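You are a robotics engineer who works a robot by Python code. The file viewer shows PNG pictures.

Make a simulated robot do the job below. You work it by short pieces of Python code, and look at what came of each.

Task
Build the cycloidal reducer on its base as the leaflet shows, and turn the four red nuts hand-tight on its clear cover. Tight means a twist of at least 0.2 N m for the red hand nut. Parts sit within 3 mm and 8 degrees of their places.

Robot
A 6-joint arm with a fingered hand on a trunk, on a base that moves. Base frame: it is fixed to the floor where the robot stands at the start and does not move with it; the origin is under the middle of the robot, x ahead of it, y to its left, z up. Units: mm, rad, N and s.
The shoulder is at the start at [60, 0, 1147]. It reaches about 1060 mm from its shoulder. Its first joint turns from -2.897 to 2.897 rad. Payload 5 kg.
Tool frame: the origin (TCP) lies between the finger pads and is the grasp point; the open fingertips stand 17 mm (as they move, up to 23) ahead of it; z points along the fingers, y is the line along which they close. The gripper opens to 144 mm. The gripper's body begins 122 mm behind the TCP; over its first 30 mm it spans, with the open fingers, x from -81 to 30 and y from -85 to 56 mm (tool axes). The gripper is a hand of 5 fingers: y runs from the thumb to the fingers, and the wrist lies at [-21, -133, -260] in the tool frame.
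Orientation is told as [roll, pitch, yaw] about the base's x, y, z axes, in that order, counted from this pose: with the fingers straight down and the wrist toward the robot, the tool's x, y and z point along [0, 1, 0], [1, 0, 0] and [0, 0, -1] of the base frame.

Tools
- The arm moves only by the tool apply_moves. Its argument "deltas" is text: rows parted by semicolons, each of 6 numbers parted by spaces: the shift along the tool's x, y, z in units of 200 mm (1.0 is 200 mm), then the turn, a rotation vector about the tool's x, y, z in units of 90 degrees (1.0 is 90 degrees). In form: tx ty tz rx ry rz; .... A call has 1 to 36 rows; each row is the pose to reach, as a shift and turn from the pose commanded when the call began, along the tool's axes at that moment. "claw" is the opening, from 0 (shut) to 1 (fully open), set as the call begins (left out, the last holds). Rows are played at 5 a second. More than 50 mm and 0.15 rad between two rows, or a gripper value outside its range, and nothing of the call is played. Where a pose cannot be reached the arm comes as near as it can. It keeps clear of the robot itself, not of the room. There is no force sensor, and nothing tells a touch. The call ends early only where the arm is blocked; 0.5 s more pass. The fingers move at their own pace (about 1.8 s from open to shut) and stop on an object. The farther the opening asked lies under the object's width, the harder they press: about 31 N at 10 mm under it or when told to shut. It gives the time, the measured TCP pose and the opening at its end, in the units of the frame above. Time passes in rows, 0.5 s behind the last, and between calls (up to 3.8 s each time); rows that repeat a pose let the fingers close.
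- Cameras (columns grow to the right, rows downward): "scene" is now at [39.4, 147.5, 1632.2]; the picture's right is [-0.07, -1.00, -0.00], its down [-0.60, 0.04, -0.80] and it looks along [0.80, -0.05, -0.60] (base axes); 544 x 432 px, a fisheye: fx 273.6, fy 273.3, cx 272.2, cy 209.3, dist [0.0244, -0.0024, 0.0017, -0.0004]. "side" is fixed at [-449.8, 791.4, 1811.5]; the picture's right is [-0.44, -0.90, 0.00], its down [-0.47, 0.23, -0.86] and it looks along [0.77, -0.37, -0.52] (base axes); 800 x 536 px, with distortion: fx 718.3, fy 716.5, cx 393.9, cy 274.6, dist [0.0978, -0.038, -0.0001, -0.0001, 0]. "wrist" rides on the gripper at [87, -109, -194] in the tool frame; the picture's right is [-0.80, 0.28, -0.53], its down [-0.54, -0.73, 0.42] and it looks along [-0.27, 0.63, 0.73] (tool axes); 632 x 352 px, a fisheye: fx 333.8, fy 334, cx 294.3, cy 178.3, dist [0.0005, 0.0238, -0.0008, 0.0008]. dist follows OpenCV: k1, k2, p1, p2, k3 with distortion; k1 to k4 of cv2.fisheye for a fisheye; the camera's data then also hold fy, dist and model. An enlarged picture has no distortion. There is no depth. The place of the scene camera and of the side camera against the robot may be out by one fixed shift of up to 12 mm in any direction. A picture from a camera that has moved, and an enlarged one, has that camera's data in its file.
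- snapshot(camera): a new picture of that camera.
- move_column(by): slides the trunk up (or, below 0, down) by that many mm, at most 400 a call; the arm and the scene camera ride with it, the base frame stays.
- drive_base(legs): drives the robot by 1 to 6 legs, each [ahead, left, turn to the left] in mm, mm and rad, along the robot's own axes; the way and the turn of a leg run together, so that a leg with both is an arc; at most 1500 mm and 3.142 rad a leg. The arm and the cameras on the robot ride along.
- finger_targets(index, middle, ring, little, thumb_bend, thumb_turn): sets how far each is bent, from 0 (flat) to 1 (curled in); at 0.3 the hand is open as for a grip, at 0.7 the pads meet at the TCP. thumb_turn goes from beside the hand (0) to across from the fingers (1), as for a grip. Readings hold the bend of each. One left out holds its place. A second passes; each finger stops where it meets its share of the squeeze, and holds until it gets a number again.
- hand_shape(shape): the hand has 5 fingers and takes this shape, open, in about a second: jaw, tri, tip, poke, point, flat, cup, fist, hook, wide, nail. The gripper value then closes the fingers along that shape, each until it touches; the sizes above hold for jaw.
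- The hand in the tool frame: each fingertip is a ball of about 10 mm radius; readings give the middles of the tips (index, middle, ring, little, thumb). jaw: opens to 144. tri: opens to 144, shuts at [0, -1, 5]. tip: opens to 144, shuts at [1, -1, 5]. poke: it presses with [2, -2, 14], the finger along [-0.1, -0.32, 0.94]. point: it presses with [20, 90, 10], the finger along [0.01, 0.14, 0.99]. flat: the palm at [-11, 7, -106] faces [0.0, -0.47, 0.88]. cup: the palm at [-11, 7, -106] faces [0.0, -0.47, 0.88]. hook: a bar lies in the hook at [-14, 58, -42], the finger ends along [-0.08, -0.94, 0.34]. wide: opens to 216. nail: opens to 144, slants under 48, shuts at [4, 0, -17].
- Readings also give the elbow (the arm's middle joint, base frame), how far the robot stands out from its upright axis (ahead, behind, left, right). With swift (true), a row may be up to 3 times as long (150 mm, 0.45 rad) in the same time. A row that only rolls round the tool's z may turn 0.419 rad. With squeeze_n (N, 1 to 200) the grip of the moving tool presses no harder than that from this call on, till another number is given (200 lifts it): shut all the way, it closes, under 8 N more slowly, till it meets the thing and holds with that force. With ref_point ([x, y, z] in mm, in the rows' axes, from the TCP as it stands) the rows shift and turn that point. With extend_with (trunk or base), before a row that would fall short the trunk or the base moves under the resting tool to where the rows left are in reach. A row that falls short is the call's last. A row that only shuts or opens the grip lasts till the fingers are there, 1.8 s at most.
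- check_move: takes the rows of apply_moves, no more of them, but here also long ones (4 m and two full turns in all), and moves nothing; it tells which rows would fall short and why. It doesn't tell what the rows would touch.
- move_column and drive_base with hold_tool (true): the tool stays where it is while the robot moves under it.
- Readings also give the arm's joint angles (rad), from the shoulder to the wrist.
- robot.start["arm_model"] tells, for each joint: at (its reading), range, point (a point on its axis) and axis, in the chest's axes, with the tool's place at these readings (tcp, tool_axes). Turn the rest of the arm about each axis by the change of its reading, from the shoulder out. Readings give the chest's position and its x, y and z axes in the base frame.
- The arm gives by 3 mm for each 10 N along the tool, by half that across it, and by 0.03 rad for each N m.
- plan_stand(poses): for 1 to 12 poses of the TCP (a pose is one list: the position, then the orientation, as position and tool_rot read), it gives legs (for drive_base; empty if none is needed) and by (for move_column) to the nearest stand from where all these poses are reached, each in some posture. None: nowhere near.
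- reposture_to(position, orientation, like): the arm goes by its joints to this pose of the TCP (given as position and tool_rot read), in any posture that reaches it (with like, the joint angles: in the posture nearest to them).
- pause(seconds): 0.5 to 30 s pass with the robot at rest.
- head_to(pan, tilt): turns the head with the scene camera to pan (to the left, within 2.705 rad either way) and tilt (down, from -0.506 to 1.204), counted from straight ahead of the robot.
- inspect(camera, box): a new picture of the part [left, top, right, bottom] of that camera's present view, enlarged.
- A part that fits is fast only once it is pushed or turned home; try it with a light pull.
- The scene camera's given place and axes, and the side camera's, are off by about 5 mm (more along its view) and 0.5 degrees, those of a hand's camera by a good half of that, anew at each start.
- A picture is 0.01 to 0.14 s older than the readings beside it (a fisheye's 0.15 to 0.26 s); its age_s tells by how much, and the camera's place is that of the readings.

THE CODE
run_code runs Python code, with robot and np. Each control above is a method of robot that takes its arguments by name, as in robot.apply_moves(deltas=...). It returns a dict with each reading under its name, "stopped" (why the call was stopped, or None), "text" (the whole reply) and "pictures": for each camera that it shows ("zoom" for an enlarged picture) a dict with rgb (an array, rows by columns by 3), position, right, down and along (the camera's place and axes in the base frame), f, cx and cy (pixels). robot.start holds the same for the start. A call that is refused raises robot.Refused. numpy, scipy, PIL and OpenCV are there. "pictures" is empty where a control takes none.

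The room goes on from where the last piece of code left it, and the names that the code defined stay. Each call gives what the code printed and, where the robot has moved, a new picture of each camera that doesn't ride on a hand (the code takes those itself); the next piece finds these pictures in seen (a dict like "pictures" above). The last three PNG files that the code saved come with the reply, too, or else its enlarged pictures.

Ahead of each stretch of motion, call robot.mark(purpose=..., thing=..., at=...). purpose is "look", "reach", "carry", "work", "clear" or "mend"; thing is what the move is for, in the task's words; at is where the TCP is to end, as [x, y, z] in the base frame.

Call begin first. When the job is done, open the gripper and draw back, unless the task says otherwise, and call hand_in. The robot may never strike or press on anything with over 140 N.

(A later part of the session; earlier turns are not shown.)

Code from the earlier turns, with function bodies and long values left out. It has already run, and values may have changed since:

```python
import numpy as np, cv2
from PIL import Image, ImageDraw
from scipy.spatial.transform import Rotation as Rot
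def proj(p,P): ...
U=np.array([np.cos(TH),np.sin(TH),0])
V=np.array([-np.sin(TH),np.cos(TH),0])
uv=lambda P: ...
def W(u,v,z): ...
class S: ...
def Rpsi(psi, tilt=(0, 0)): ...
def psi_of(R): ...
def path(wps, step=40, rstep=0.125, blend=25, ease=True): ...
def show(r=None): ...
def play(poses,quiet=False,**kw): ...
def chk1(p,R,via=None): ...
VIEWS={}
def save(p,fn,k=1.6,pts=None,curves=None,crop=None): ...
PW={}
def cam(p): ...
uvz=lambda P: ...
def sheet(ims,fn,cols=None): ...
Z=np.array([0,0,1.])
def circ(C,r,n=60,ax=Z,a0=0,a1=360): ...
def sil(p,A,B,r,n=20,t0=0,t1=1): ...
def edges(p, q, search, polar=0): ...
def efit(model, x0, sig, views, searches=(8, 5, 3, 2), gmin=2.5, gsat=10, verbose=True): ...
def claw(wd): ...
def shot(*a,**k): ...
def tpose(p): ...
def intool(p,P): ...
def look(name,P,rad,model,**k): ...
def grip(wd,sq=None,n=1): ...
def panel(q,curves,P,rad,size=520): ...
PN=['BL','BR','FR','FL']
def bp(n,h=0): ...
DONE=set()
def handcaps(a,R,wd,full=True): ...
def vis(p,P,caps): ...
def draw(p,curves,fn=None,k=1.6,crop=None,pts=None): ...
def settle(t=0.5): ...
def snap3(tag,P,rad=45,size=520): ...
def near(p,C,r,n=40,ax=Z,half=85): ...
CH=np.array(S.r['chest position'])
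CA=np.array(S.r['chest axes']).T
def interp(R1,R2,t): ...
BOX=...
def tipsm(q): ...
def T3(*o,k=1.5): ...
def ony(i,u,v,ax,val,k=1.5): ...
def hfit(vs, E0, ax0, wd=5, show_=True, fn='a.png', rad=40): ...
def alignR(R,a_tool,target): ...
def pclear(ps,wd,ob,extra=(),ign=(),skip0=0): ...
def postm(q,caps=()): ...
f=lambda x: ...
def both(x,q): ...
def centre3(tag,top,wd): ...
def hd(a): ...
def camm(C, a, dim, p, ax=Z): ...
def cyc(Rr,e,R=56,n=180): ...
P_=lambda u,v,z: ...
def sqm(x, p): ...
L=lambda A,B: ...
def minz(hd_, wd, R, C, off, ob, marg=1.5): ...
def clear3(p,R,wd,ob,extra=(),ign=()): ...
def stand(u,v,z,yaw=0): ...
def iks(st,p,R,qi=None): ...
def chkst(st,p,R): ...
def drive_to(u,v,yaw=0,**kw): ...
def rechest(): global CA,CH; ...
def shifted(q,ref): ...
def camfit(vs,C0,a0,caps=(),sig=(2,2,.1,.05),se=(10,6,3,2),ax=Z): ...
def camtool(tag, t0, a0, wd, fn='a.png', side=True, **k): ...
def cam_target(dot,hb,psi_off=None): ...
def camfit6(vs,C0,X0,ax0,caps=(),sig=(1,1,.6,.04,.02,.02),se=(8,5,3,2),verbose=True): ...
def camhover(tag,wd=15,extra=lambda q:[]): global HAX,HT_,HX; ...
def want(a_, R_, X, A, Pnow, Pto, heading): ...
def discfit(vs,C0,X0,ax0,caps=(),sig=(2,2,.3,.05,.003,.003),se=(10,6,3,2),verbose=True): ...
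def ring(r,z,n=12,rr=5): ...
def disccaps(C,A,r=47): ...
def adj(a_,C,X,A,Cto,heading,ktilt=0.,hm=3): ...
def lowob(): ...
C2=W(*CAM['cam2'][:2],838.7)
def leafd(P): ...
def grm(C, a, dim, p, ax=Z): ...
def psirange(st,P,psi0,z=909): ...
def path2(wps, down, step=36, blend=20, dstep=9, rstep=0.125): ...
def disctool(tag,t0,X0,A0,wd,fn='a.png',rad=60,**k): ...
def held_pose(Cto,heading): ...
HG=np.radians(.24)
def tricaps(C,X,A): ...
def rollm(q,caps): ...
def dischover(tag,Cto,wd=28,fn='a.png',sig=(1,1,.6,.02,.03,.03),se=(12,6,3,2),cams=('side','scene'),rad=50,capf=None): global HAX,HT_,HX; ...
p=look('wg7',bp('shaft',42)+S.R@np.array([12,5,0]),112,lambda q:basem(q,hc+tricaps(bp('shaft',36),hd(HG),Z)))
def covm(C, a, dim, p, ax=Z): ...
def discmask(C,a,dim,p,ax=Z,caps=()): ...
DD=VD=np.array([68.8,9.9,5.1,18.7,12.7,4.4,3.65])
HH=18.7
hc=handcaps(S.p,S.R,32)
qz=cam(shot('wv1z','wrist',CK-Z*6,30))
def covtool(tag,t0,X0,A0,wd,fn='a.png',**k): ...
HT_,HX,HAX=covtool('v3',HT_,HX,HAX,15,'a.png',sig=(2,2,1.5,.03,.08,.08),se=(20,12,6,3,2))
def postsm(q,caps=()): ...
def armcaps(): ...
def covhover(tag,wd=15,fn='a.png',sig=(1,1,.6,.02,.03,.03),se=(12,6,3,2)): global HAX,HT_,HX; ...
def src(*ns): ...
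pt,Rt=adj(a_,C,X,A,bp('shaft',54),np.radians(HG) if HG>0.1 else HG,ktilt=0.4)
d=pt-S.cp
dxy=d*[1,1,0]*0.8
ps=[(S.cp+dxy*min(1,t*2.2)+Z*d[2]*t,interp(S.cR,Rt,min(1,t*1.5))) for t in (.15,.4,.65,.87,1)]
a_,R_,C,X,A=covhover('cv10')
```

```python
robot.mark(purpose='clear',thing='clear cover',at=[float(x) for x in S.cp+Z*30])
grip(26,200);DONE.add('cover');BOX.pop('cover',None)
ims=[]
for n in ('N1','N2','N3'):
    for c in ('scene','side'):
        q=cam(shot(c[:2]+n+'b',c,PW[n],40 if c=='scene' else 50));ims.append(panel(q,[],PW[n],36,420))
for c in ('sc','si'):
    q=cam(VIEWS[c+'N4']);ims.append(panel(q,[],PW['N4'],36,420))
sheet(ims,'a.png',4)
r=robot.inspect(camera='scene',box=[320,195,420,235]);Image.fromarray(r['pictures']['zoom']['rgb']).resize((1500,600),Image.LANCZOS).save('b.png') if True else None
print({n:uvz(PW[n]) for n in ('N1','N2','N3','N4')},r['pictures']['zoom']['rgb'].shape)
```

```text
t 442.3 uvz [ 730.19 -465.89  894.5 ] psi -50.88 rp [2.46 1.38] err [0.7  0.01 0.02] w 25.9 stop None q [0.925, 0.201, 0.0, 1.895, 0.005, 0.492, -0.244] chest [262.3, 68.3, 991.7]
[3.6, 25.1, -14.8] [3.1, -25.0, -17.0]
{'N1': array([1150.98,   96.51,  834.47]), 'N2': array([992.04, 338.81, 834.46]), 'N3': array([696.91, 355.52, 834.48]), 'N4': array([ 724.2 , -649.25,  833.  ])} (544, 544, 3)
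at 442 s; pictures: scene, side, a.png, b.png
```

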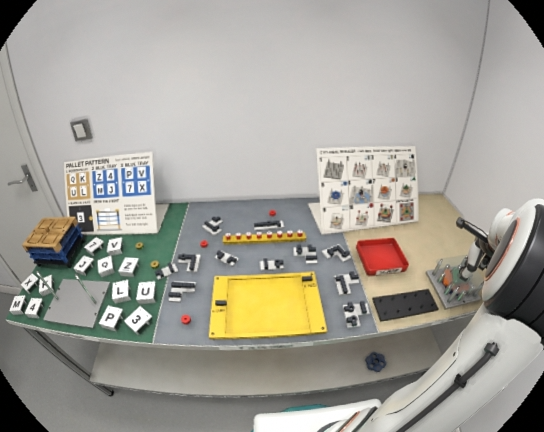

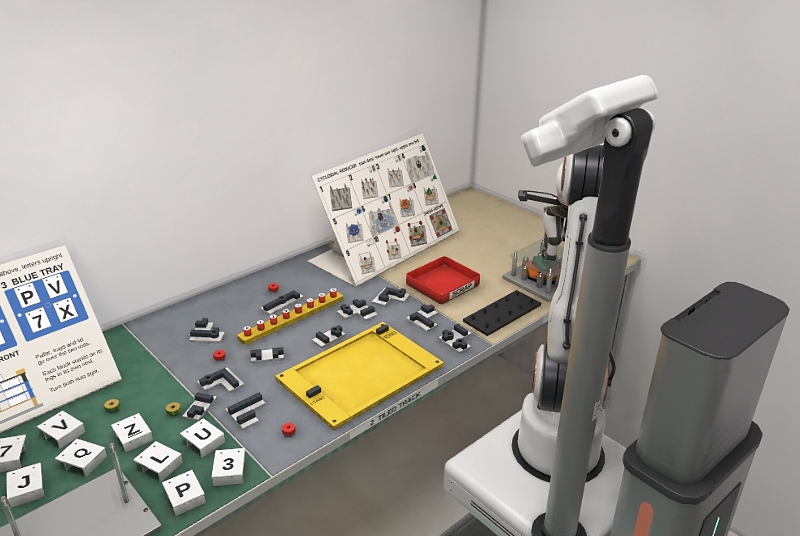

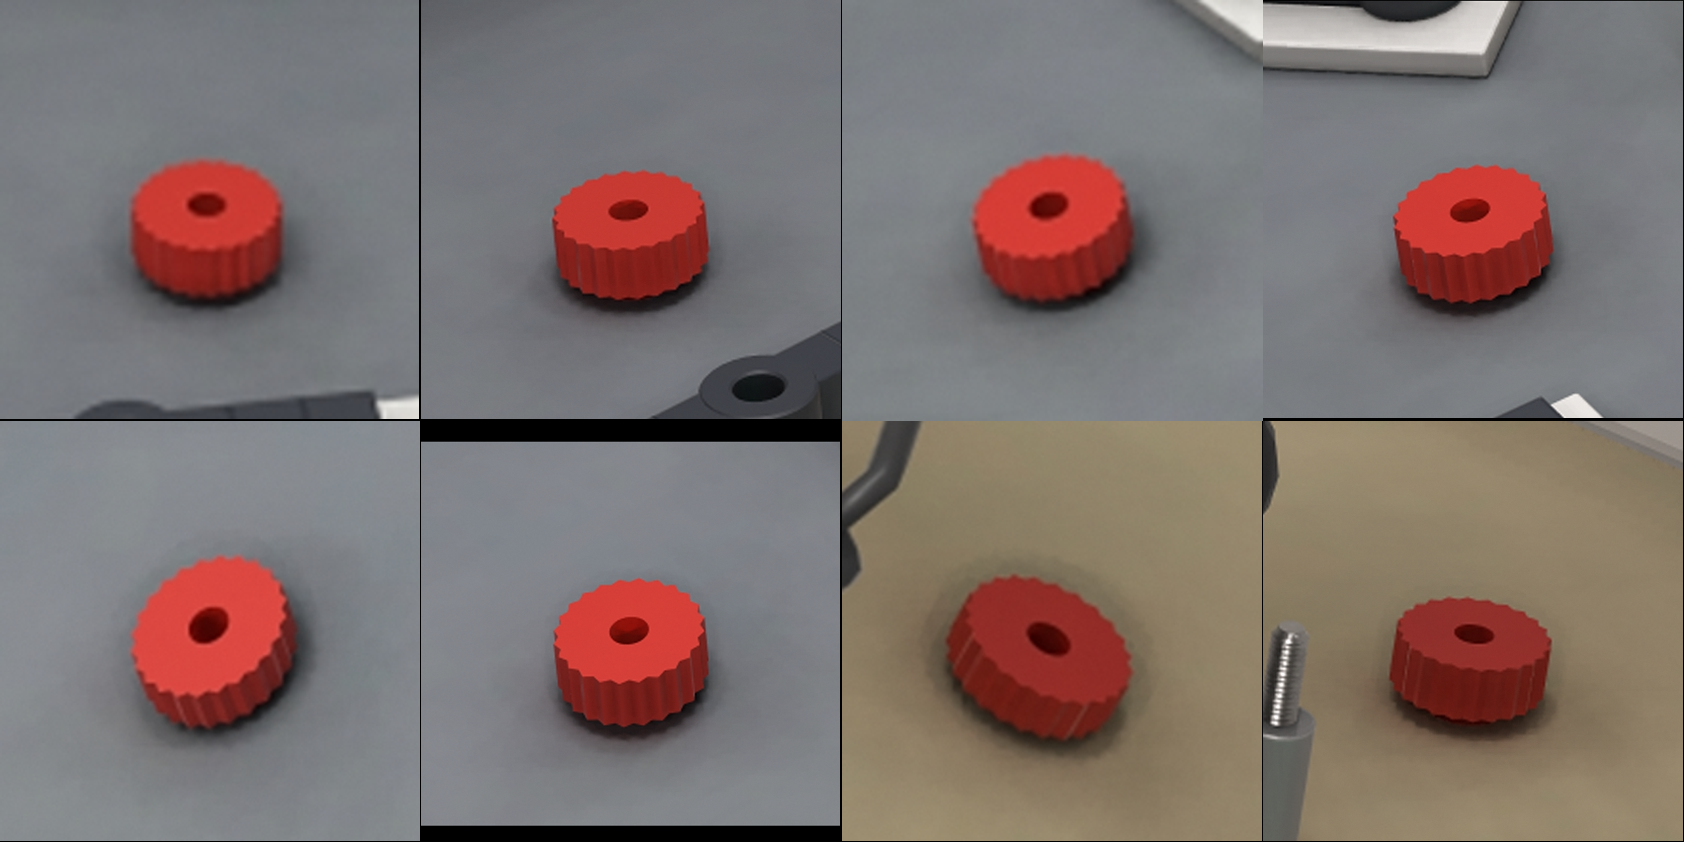

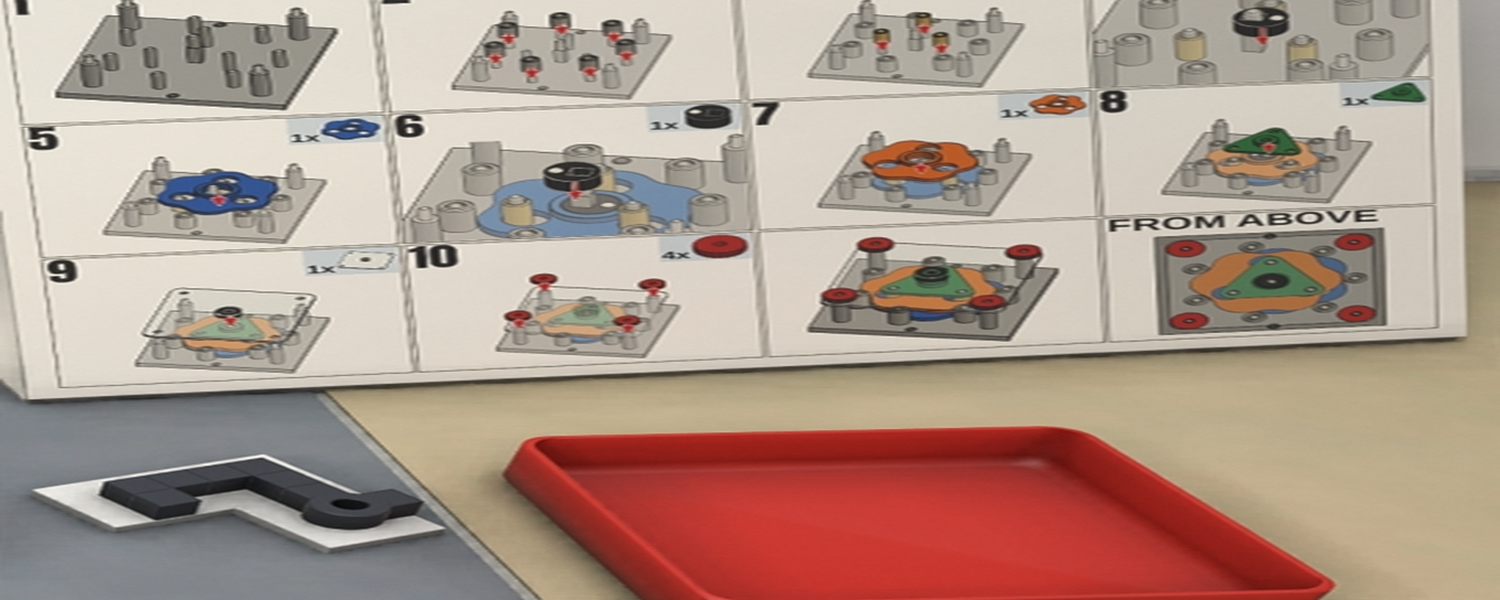

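```python
def nutm(C,ph,dim,p,ax=Z,nk=24,knurl=True):
    # C: centre of the top face; ph: heading of a tooth (rad, bench frame)
    ro,ri,hh,rh=dim;X=hd(ph);X=X-ax*np.dot(X,ax);X/=np.linalg.norm(X);Y=np.cross(ax,X)
    o=[];d=np.array(p['position'])-C;rm=(ro+ri)/2
    if knurl:
        t=(np.arange(nk*4)+.5)/(nk*4)*2*np.pi;f_=np.abs(((t*nk/(2*np.pi))%1)*2-1);r=ri+(ro-ri)*f_
        o.append(C+np.outer(r*np.cos(t),X)+np.outer(r*np.sin(t),Y))
    else: o.append(circ(C,rm,72,ax))
    o+=[circ(C,rh,28,ax),near(p,C-ax*hh,rm+.1,30,ax,half=78)]+sil(p,C,C-ax*hh,ro-.1,6,.2,.85)
    return o
def nutfit(vs,C0,dim,caps=(),sig=(3,3,2),se=(10,6,3,2),fd=False,verbose=True):
    M={id(q):[vis(q,c,caps) for c in nutm(C0,0,dim,q,knurl=False)] for q in vs}
    g=lambda x,q:list(zip(nutm(C0+U*x[0]+V*x[1]+Z*x[2],0,np.array(dim)+(x[3:] if fd else 0),q,knurl=False),M[id(q)]))
    x=efit(g,np.zeros(7 if fd else 3),list(sig)+([.5,.01,1,.5] if fd else []),vs,se,gmin=1.5,gsat=6,verbose=verbose)
    return C0+U*x[0]+V*x[1]+Z*x[2],np.array(dim)+(x[3:] if fd else 0),[g(x,q) for q in vs]
ND=np.array([13.1,12.3,10,3.25]);ims=[]
for n in ('N1','N2','N3','N4'):
    vs=[cam(VIEWS[c+n+('b' if n!='N4' else '')]) for c in ('sc','si')]
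    C,dm,cs=nutfit(vs,PW[n],ND,fd=True);print(n,uvz(C),dm)
    ims+=[panel(q,c,C,22,400) for q,c in zip(vs,cs)]
sheet(ims,'a.png',4)
```

```text
scN1b med 1.46 inl 55/142; siN1b med 0.48 inl 114/142
N1 [1150.64   97.42  835.05] [12.99 12.3   9.95  3.28]
scN2b med 1.47 inl 60/142; siN2b med 0.52 inl 108/142
N2 [992.19 339.49 834.48] [12.95 12.3   9.95  3.28]
scN3b med 1.35 inl 52/142; siN3b med 0.83 inl 86/142
N3 [697.4  355.66 834.22] [12.98 12.3   9.83  3.31]
scN4 med 0.38 inl 138/142; siN4 med 0.52 inl 120/142
N4 [ 722.42 -646.77  834.19] [12.9  12.3   9.84  3.2 ]
at 442 s; pictures: a.png
```

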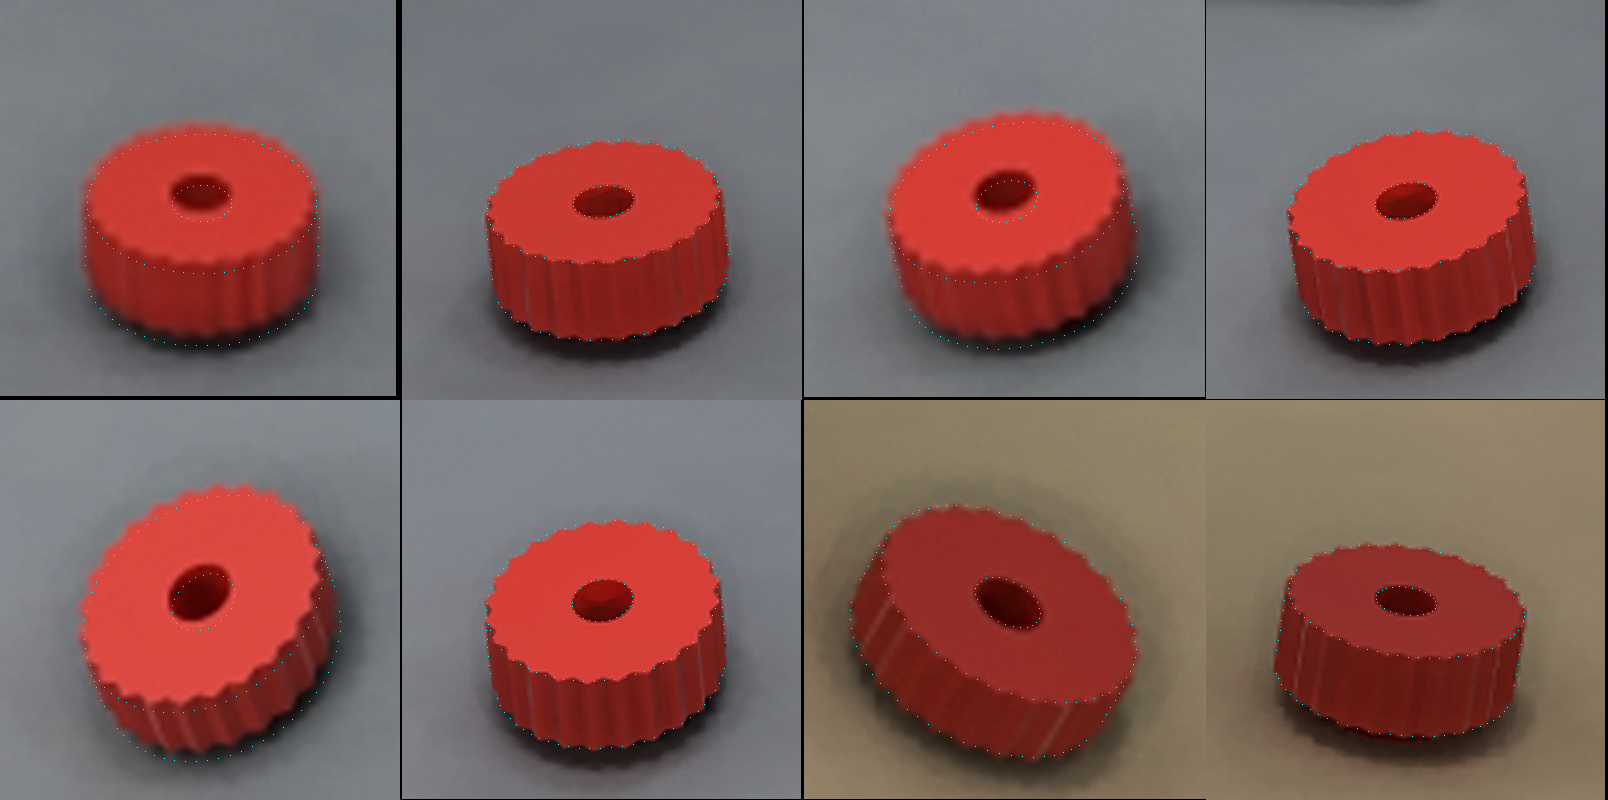

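```python
ND=np.array([13.0,12.2,10,3.25])
PW['N4']=W(722.5,-646.8,834.4);PW['N1']=W(1150.6,97.2,834.5);PW['N2']=W(992.2,339.5,834.5);PW['N3']=W(697.3,355.7,834.5)
rechest();print(robot.start['arm_model']['range'] if 'range' in robot.start['arm_model'] else [j['range'] for j in robot.start['arm_model']['joints']])
def prange(st,P,z,psi0=-50,lim=2.85):
    q0_,e=iks(st,np.r_[P[:2],z],Rpsi(psi0),np.array(S.r['joint angles']));out={psi0:q0_}
    for sg in (1,-1):
        q=q0_.copy();ps=psi0
        while abs(ps-psi0)<260:
            q2,e=iks(st,np.r_[P[:2],z],Rpsi(ps+sg*10),q)
            if e>.5 or np.abs(q2-q).max()>.7: break
            q=q2;ps+=sg*10;out[ps]=q
    return dict(sorted(out.items()))
for dz in (0,-90):
  for n in PN:
    o=prange((CH+Z*dz,CA),bp(n),897);k=list(o);print(dz,n,k[0],k[-1])
    if n in('BR','FL'):
        for p_ in k[::3]: print('    ',p_,o[p_].round(2))
```

```text
[[-2.86234, 2.86234], [-1.46608, 2.05949], [0.0, 0.0], [0.03491, 2.56563], [-2.86234, 2.86234], [-2.86234, 2.86234], [-3.00197, 3.00197]]
0 BL -190 70
0 BR -160 50
     -160 [ 0.67  1.    0.    0.65 -1.4   2.3   1.24]
     -130 [ 0.66  0.7   0.    1.17 -1.15  1.63  1.3 ]
     -100 [ 0.7   0.5   0.    1.48 -1.    1.1   1.12]
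     -70 [ 0.8   0.4   0.    1.63 -0.65  0.65  0.6 ]
     -40 [ 0.92  0.41  0.    1.62  0.13  0.58 -0.57]
     -10 [ 1.02  0.53  0.    1.44  0.4   0.96 -1.46]
     20 [ 1.05  0.74  0.    1.1   0.24  1.48 -2.02]
     50 [ 1.03  1.08  0.    0.51 -0.14  2.17 -2.6 ]
0 FR -200 60
0 FL -270 70
     -270 [ 0.98  0.66  0.    1.23 -0.46  2.25  2.91]
     -240 [ 0.88  0.72  0.    1.14 -0.86  2.49  2.35]
     -210 [ 0.77  0.67  0.    1.21 -1.07  2.42  1.98]
     -180 [ 0.68  0.55  0.    1.41 -1.11  2.11  1.79]
     -150 [ 0.62  0.38  0.    1.66 -1.11  1.72  1.65]
     -120 [ 0.62  0.2   0.    1.9  -1.1   1.3   1.49]
     -90 [ 0.7   0.05  0.    2.09 -1.    0.83  1.19]
     -60 [ 0.86 -0.02  0.    2.17 -0.43  0.43  0.34]
     -30 [ 1.03  0.03  0.    2.11  0.49  0.58 -1.13]
     0 [ 1.12  0.18  0.    1.93  0.5   1.02 -1.85]
     30 [ 1.12  0.36  0.    1.68  0.27  1.46 -2.34]
     60 [ 1.07  0.53  0.    1.43 -0.06  1.88 -2.83]
-90 BL -170 70
-90 BR -150 40
     -150 [ 0.66  0.9   0.    0.61 -1.5   2.36  0.98]
     -120 [ 0.66  0.58  0.    1.13 -1.15  1.65  1.06]
     -90 [ 0.73  0.39  0.    1.41 -0.89  1.13  0.79]
     -60 [ 0.84  0.32  0.    1.52 -0.41  0.79  0.12]
     -30 [ 0.96  0.37  0.    1.44  0.14  0.89 -0.86]
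     0 [ 1.03  0.54  0.    1.19  0.24  1.32 -1.59]
     30 [ 1.05  0.83  0.    0.73  0.03  1.92 -2.18]
-90 FR -180 50
-90 FL -200 60
     -200 [ 0.74  0.6   0.    1.11 -1.45  2.75  1.52]
     -170 [ 0.66  0.44  0.    1.35 -1.29  2.26  1.5 ]
     -140 [ 0.62  0.25  0.    1.61 -1.19  1.8   1.39]
     -110 [ 0.64  0.06  0.    1.85 -1.07  1.34  1.18]
     -80 [ 0.75 -0.08  0.    2.   -0.79  0.89  0.73]
     -50 [ 0.92 -0.11  0.    2.03 -0.13  0.67 -0.25]
     -20 [ 1.07 -0.01  0.    1.93  0.33  0.93 -1.28]
     10 [ 1.13  0.16  0.    1.72  0.3   1.37 -1.93]
     40 [ 1.11  0.36  0.    1.46  0.06  1.82 -2.47]
at 442 s; pictures: none, as the robot has not moved
```

```python
PC=np.array([3.2,-2.0,0])
def nutob(skip=()):
    o={'knob':(bp('shaft'),12.8,905.8)}
    for n in PN: o[n]=(bp(n),13,906.5) if n+'nut' in DONE else (bp(n),3,903.3)
    for n in ('N1','N2','N3','N4'):
        if n not in DONE: o[n]=(PW[n],13,834.6)
    return {k:v for k,v in o.items() if k not in skip}
b0=uv(bp('shaft'));BOX['cover']=(b0[0]-69.5,b0[0]+69.5,b0[1]-69.5,b0[1]+69.5,892.1)
print(BOX)
def at_nut(Ptop,psi,zt,R=None,pc=None):
    R=Rpsi(psi) if R is None else R;pc=PC if pc is None else pc
    return Ptop-R@np.array([pc[0],pc[1],zt]),R
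for psi in(-40,-30,-20,-10):
    p_,R_=at_nut(PW['N4'],psi,-8.5);print(psi,clear3(p_,R_,32,nutob(['N4']),ign=['bench']),chk1(p_,R_))
p1,R1=at_nut(PW['N4'],-25,3)
wps=[(S.cp+Z*34,S.cR),(W(724,-610,932),Rpsi(-32)),(p1+Z*50,R1),(p1,R1)]
ps=path(wps,step=30,blend=22);print(len(ps),pclear(ps,32,nutob(['N4']),ign=['bench'],skip0=1))
for p_,R_ in ps: print(uvz(p_).round(1),round(psi_of(R_)),clear3(p_,R_,30,nutob(['N4']),ign=['bench']))
```

```text
{'tray': (823.3, 962, -321, -172, 850.5), 'rack': (659, 738, -361.5, -166.5, 828.6), 'baseplate': (656.5, 807.5, -537, -386, 833), 'blk1': (686, 722, -132, -120, 838.5), 'blk2': (652, 722, -99, -72, 838.5), 'plate1': (684, 722, -144, -72, 826.5), 'blk3': (760, 830, -95, -72, 838.5), 'plate2': (795, 830, -143, -72, 838.5), 'bench': (622, 1245, -735, 1500, 820.5), 'cover': (np.float64(662.4775612104397), np.float64(801.4775612104397), np.float64(-530.8741896986311), np.float64(-391.8741896986311), 892.1)}
-40 (np.float64(6.4), 'wall', 17) every row is in reach
-30 (np.float64(7.3), 'wall', 17) every row is in reach
-20 (np.float64(10.4), 'wall', 17) every row is in reach
-10 (np.float64(15.7), 'wall', 17) every row is in reach
12 (np.float64(8.6), 'wall', 17, 9, array([ 723., -651.,  863.]))
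[ 729.5 -465.7  906.1] -51 (np.float64(10.0), 'knob', 3)
[ 729.2 -473.   923.5] -51 (np.float64(24.5), 'knob', 3)
[ 728.4 -496.1  929.2] -47 (np.float64(31.2), 'knob', 3)
[ 727.3 -524.4  929.9] -43 (np.float64(42.0), 'FR', 3)
[ 726.2 -552.7  930.6] -39 (np.float64(40.5), 'FR', 3)
[ 725.1 -581.   931.3] -36 (np.float64(48.3), 'FR', 4)
[ 724.1 -607.4  927.5] -32 (np.float64(50.1), 'wall', 17)
[ 723.5 -628.6  911.6] -29 (np.float64(29.5), 'wall', 17)
[ 723.1 -644.8  889.5] -26 (np.float64(14.2), 'wall', 17)
[ 723.  -650.5  863.4] -25 (np.float64(8.6), 'wall', 17)
[ 723.  -650.5  844.5] -25 (np.float64(8.6), 'wall', 17)
[ 723.  -650.5  837.4] -25 (np.float64(8.6), 'wall', 17)
at 442 s; pictures: scene, side
```

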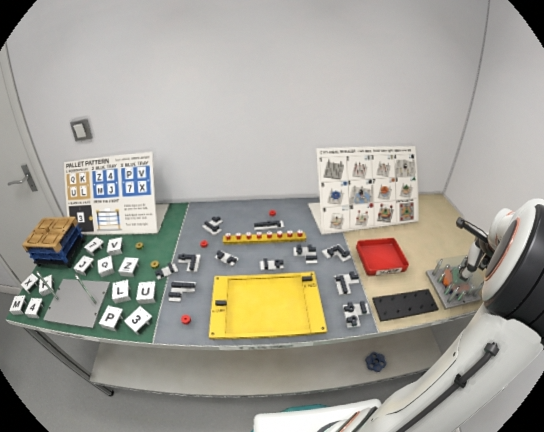

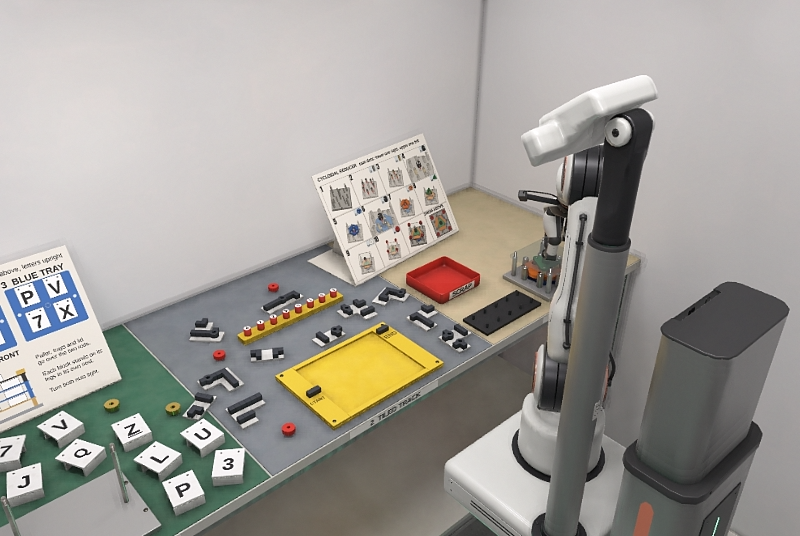

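```python
p1,R1=at_nut(PW['N4'],0,3)
wps=[(S.cp+Z*34,S.cR),(W(724,-610,932),Rpsi(-14)),(p1+Z*50,R1),(p1,R1)]
ps=path(wps,step=30,blend=22);print(len(ps),pclear(ps,32,nutob(['N4']),ign=['bench'],skip0=1),pclear(ps,32,nutob(['N4']),ign=['bench'],skip0=4))
robot.mark(purpose='reach',thing='red nut',at=[float(x) for x in p1-Z*11.5])
play(ps,claw=claw(32));settle()
vs=snap3('n4a',PW['N4']+Z*5,45)
```

```text
12 (np.float64(17.5), 'knob', 3, 1, array([ 729., -473.,  924.])) (np.float64(23.0), 'wall', 17, 9, array([ 725., -650.,  864.]))
t 445.2 uvz [ 724.05 -650.06  836.9 ] psi -0.12 rp [ 0.   -0.23] err [-0.42 -0.18 -0.5 ] w 30.6 stop None q [1.206, 0.941, 0.0, 0.895, 0.291, 1.339, -1.813] chest [262.7, 67.0, 990.5]
at 446 s; pictures: scene, side, a.png
```

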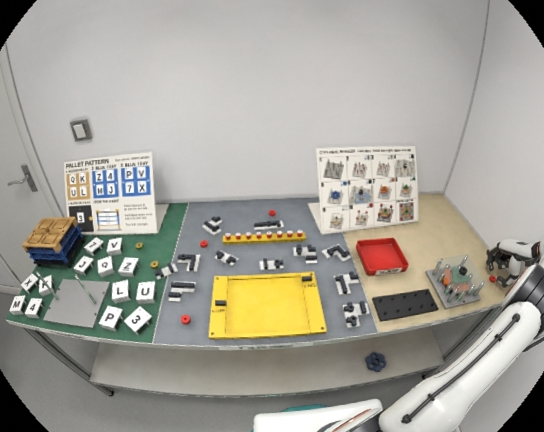

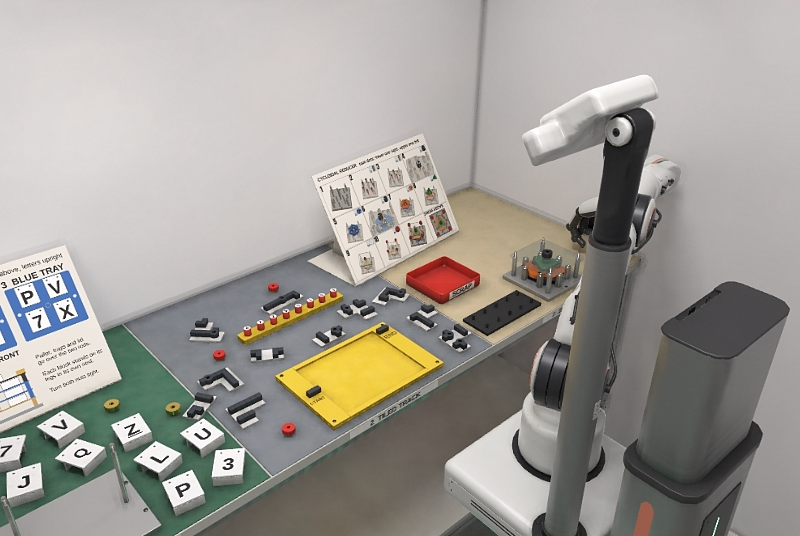

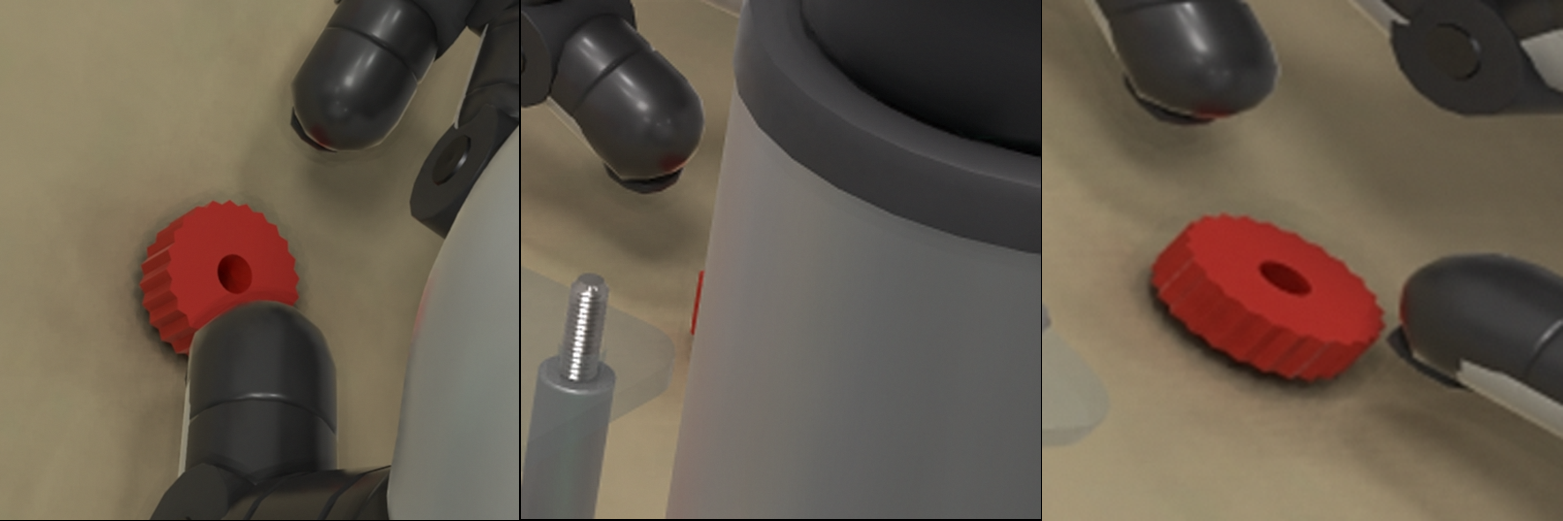

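```python
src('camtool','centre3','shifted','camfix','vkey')
q=shot('wn4full','wrist');save(q,'b.png',2)
p=look('wn4p',bp('shaft',40),115,lambda q:postsm(q,handcaps(S.p,S.R,31)));a_,R_=tpose(p)
qz=cam(shot('wn4z','wrist',PW['N4'],24));hc=handcaps(a_,R_,31)
C,_,cs=nutfit([qz],PW['N4'],ND,hc,sig=(3,3,.3));print(uvz(C),'in tool',intool(qz,C))
C2,_,cs2=nutfit([qz],PW['N4'],ND,hc,sig=(5,5,5));print(uvz(C2),'in tool',intool(qz,C2))
sheet([draw(cam(p),postsm(cam(p),hc),None,700/p['rgb'].shape[1]),panel(qz,cs[0],C,23,700)],'a.png');print(S.r['fingertips'])
```

```text
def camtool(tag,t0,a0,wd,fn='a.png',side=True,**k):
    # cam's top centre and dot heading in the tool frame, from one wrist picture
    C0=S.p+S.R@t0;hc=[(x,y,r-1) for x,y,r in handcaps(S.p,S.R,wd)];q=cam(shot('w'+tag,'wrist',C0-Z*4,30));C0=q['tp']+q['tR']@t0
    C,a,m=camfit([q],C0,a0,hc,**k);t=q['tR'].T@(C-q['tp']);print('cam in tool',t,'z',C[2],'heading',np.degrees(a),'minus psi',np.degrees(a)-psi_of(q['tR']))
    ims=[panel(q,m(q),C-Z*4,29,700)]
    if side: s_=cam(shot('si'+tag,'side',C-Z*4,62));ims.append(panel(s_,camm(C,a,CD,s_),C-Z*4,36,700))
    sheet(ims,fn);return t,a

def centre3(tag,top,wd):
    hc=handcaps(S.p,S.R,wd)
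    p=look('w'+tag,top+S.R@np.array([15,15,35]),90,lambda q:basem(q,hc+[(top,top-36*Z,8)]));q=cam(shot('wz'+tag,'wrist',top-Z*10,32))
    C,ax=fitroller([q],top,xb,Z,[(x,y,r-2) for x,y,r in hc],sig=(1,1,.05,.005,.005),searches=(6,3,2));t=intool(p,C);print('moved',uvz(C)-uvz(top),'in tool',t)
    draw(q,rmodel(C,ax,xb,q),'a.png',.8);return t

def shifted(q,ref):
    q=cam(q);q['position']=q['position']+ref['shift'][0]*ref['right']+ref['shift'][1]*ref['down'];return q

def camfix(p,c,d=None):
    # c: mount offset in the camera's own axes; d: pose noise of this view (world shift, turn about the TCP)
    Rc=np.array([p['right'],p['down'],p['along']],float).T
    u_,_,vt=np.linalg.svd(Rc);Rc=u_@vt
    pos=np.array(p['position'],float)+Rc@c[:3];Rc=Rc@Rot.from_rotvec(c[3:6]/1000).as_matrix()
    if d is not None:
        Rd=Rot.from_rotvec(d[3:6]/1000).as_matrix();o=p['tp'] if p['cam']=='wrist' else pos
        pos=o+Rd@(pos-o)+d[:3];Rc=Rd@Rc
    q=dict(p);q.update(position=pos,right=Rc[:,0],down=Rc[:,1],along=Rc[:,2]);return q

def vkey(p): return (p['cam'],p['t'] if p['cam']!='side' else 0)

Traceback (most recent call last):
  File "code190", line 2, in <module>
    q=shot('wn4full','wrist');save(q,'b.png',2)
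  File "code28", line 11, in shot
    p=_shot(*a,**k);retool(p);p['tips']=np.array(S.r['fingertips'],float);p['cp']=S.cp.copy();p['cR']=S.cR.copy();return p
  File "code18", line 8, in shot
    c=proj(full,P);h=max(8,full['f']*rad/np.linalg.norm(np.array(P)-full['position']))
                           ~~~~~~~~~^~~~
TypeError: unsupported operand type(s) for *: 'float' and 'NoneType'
at 446 s; pictures: none, as the robot has not moved
```

```python
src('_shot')
p=look('wn4p',bp('shaft',40),115,lambda q:postsm(q,handcaps(S.p,S.R,31)));a_,R_=tpose(p)
qz=cam(shot('wn4z','wrist',PW['N4'],24));hc=handcaps(a_,R_,31)
C,_,cs=nutfit([qz],PW['N4'],ND,hc,sig=(3,3,.3));print(uvz(C),'in tool',intool(qz,C))
C2,_,cs2=nutfit([qz],PW['N4'],ND,hc,sig=(5,5,5));print(uvz(C2),'in tool',intool(qz,C2))
sheet([draw(cam(p),postsm(cam(p),hc),None,700/p['rgb'].shape[1]),panel(qz,cs[0],C,23,700)],'a.png');print(S.r['fingertips'])
```

```text
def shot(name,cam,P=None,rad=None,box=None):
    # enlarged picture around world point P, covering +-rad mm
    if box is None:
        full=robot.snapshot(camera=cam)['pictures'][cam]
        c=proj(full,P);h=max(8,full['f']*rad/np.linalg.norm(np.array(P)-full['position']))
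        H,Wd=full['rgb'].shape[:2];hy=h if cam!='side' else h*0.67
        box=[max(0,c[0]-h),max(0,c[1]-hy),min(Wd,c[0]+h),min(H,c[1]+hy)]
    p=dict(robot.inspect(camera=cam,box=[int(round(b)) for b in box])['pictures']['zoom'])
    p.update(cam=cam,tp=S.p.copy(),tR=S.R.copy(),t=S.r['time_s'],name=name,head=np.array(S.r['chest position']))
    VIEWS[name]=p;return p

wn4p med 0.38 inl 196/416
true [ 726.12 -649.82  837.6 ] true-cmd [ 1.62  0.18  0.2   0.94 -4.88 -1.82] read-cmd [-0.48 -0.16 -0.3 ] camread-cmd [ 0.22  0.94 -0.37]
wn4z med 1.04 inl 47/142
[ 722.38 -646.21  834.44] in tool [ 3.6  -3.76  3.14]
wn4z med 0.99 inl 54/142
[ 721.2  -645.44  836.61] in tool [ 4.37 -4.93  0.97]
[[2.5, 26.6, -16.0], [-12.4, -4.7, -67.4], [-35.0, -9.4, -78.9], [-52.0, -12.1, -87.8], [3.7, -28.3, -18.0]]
at 446 s; pictures: a.png
```

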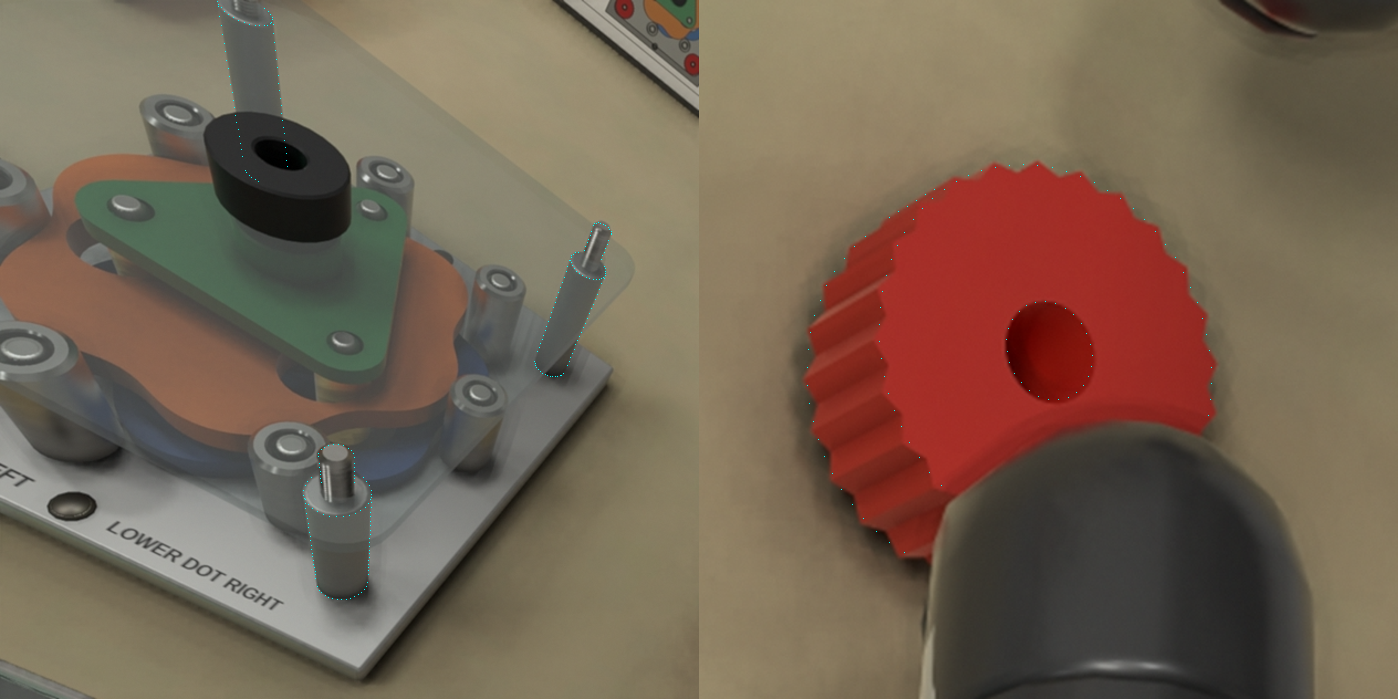

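```python
def knfit(vs,C0,ph0=None,dim=None,caps=(),ax0=Z,sig=(1,1,1,.05,.001,.001),se=(6,3,2),nk=24,fd=False,verbose=True):
    dim=ND if dim is None else dim
    M={id(q):[vis(q,c,caps) for c in nutk(C0,0,dim,q,ax0,nk)] for q in vs}
    if ph0 is None:
        phs=np.arange(12)/12*2*np.pi/nk;sc=[]
        for ph in phs:
            s_=0
            for q in vs:
                c=nutk(C0,ph,dim,q,ax0,nk)[0];pt,nr,g=edges(q,proj(q,c),4);d=np.abs(((pt-proj(q,c))*nr).sum(1));s_+=(np.minimum(g,8)*np.exp(-d**2/4)*vis(q,c,caps)).sum()
            sc.append(s_)
        ph0=phs[int(np.argmax(sc))]
    f=lambda x:(C0+U*x[0]+V*x[1]+Z*x[2],ph0+x[3],np.array(dim)+(x[6:] if fd else 0),Rot.from_rotvec(U*x[4]+V*x[5]).apply(ax0))
    M={id(q):[vis(q,c,caps) for c in nutk(C0,ph0,dim,q,ax0,nk)] for q in vs}
    fr={id(q):nutk(C0,ph0,dim,q,ax0,nk,True) for q in vs}
    def g(x,q):
        C,ph,dm,ax=f(x);return [(c,m*m2) for c,m,m2 in zip(nutk(C,ph,dm,q,ax,nk),M[id(q)],fr[id(q)])]
    x=efit(g,np.zeros(10 if fd else 6),list(sig)+([.3,.3,.5,.3] if fd else []),vs,se,gmin=1.0,gsat=5,verbose=verbose)
    return f(x)+([g(x,q) for q in vs],)
def nutk(C,ph,dim,p,ax=Z,nk=24,mask=False):
    ro,ri,hh,rh=dim;X=hd(ph);X=X-ax*np.dot(X,ax);X/=np.linalg.norm(X);Y=np.cross(ax,X)
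    t=np.arange(2*nk+1)*np.pi/nk;r=np.where(np.arange(2*nk+1)%2,ri,ro);Vx=np.outer(r*np.cos(t),X)+np.outer(r*np.sin(t),Y)
    w=np.array([.125,.375,.625,.875])[None,:,None];O=(Vx[:-1,None]*(1-w)+Vx[1:,None]*w).reshape(-1,3)
    if mask:
        d=np.array(p['position'])-C;d-=ax*np.dot(d,ax);d/=np.linalg.norm(d);c=O@d/np.linalg.norm(O,axis=1);inner=np.tile([0,1,1,0],2*nk)
        return [inner*1.,np.ones(36),inner*(c>.55)]
    return [C+O,circ(C,rh,36,ax),C+O-ax*hh]
for nk in(22,24,26):
    C3,ph,dm,ax,cs=knfit([qz],C,None,ND,hc,nk=nk,sig=(1,1,.2,.05,.001,.001),fd=True);print(nk,uvz(C3),np.degrees(ph),dm)
C3,ph,dm,ax,cs=knfit([qz],C,None,ND,hc,nk=24,sig=(1,1,.2,.05,.001,.001),fd=True)
panel(qz,cs[0],C,21,900).save('a.png')
C4,ph,dm,ax,cs=knfit([qz],C3,ph,[13,12.1,10,3.25],hc,sig=(3,3,3,.05,.05,.05),se=(3,2));print(uvz(C4),uv(ax)*57.3,intool(qz,C4))
```

```text
wn4z med 0.57 inl 74/388
22 [ 722.32 -646.3   834.44] -0.9642137850265879 [12.98 12.21 10.28  3.35]
wn4z med 0.17 inl 129/420
24 [ 722.3  -646.28  834.44] 10.67902824477096 [13.06 12.19 10.05  3.35]
wn4z med 0.84 inl 79/452
26 [ 722.32 -646.29  834.45] 6.352354123251724 [13.09 12.32  9.86  3.35]
wn4z med 0.17 inl 129/420
wn4z med 0.22 inl 115/420
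[ 721.67 -645.77  835.62] [0.04 0.19] [ 4.04 -4.47  1.96]
at 446 s; pictures: a.png
```

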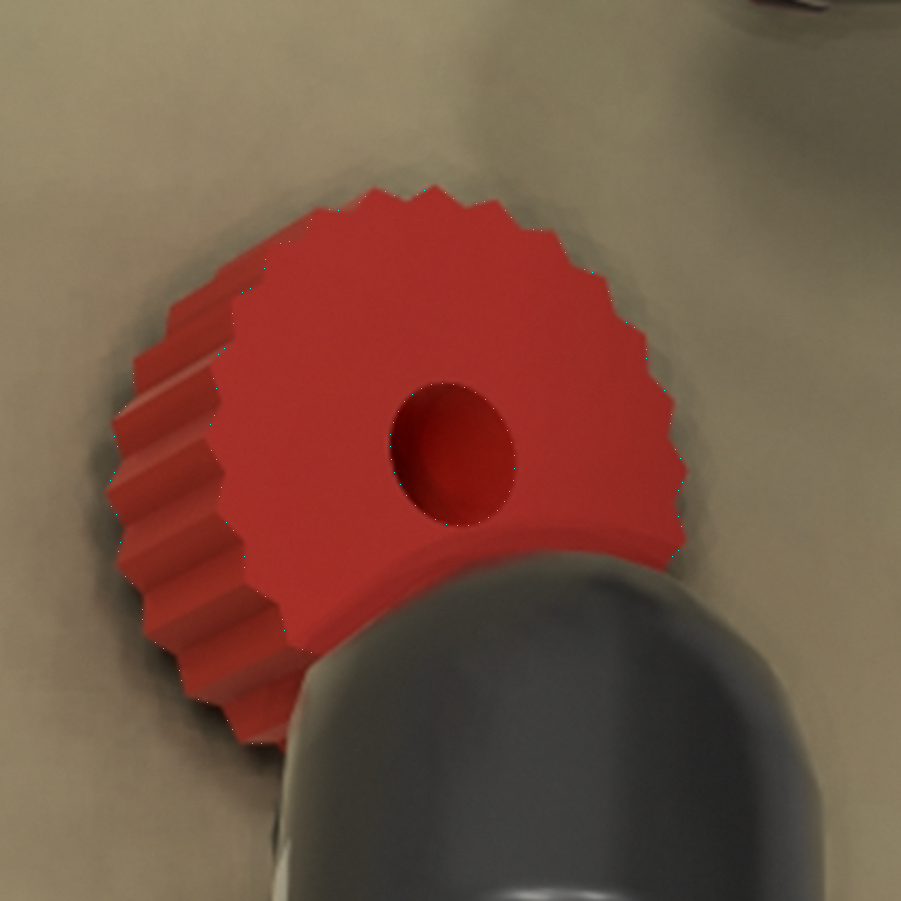

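```python
ND=np.array([13.04,12.18,10,3.33])
t=np.array([3.7,-3.9,2.8]);tg=np.array([3.1,-1.3,-8.5]);d=S.cR@(t-tg)
ps=[(S.cp+d*[1,1,0]*min(1,k*2.2)+Z*d[2]*k,S.cR) for k in (.2,.55,.85,1)]
play(ps);settle()
def nuttool(tag,t0,wd,ax_t=None,fn='a.png',sig=(1.5,1.5,1.5,.05,.03,.03),ph=None,extra=(),se=(8,4,2)):
    # nut's top centre, axis and tooth heading in the tool frame from one wrist picture
    q=cam(shot('w'+tag,'wrist',S.p+S.R@(np.array(t0)+[0,0,3]),24));a,R=tpose(q);C0=a+R@np.array(t0,float);ax=Z if ax_t is None else R@ax_t
    hc=[(x,y,r-1) for x,y,r in handcaps(a,R,wd)]
    M=[vis(q,c,hc) for c in nutm(C0,0,ND,q,ax,knurl=False)]
    x=efit(lambda x,q:list(zip(nutm(C0+R[:,0]*x[0]+R[:,1]*x[1],0,ND,q,ax,knurl=False),M)),np.zeros(2),[3,3],[q],(30,18,10,6),gmin=1,gsat=5,verbose=False)
    C,ph,_,ax,cs=knfit([q],C0+R[:,0]*x[0]+R[:,1]*x[1],ph,ND,hc,ax,sig=sig,se=se)
    t=R.T@(C-a);print('nut top in tool',t,'axis in tool (deg)',(R.T@ax)[:2]*57.3,'tooth - psi %.2f'%((np.degrees(ph)-psi_of(R))%15),'top',uvz(C))
    im=panel(q,cs[0],C-ax*3,23,700)
    if fn: sheet([im]+list(extra),fn)
    nuttool.im=im;return t,R.T@ax
t,axt=nuttool('n4b',tg,31,sig=(1,1,1,.05,.005,.005))
```

```text
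t 446.8 uvz [ 721.73 -650.57  827.  ] psi -0.12 rp [-0.11 -0.23] err [ 0.15 -1.17  0.9 ] w 30.6 stop None q [1.208, 0.942, 0.0, 0.916, 0.307, 1.318, -1.826] chest [262.7, 67.0, 990.5]
wn4b med 0.15 inl 127/420
nut top in tool [ 3.43 -2.1  -8.01] axis in tool (deg) [0.03 0.38] tooth - psi 10.70 top [ 722.95 -644.42  834.17]
at 447 s; pictures: scene, side, a.png
```

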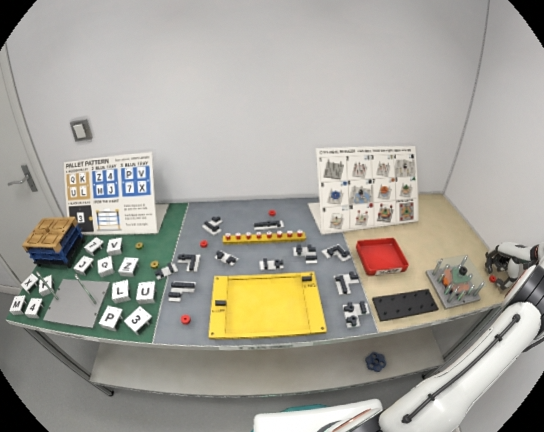

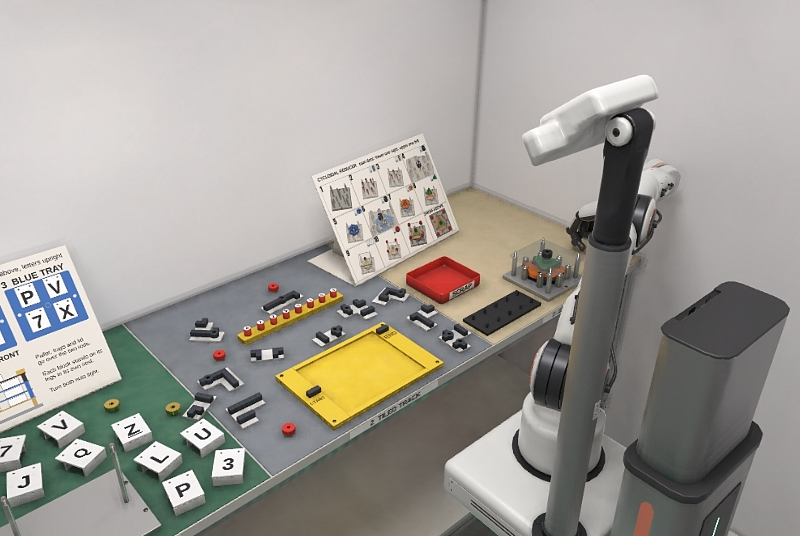

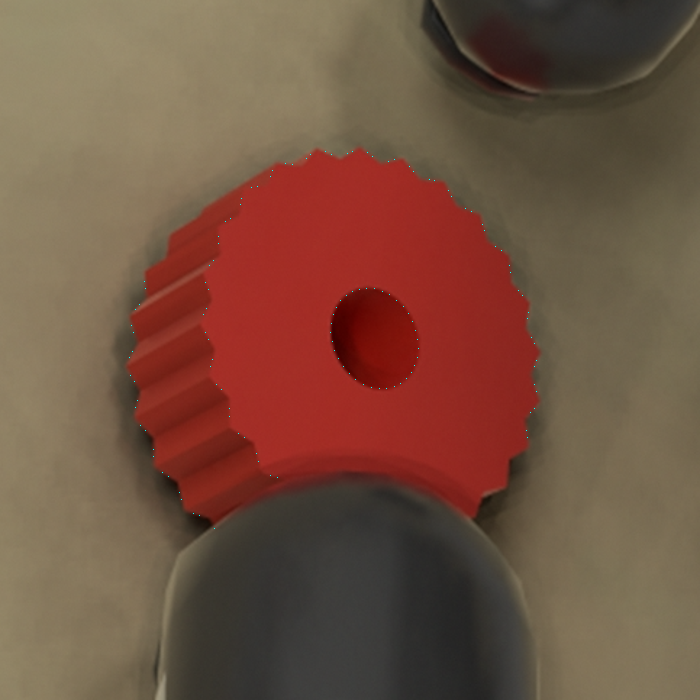

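```python
grip(0,6);print(S.r['width'],S.r['bend'])
t,axt=nuttool('n4c',t,16)
```

```text
t 448.8 uvz [ 721.88 -650.4   826.8 ] psi -0.12 rp [-0.11 -0.23] err [ 0.25 -0.97  0.7 ] w 14.4 stop None q [1.208, 0.942, 0.0, 0.916, 0.307, 1.318, -1.824] chest [262.7, 67.0, 990.5]
[4.9, 17.5, -14.7] [3.1, -21.9, -18.2]
14.4 [0.73, 0.96, 0.98, 0.99, 0.5, 1.0]
wn4c med 0.16 inl 119/420
nut top in tool [ 4.97 -1.13 -8.28] axis in tool (deg) [0.5  0.76] tooth - psi 1.82 top [ 723.83 -642.85  834.56]
at 449 s; pictures: scene, side, a.png
```

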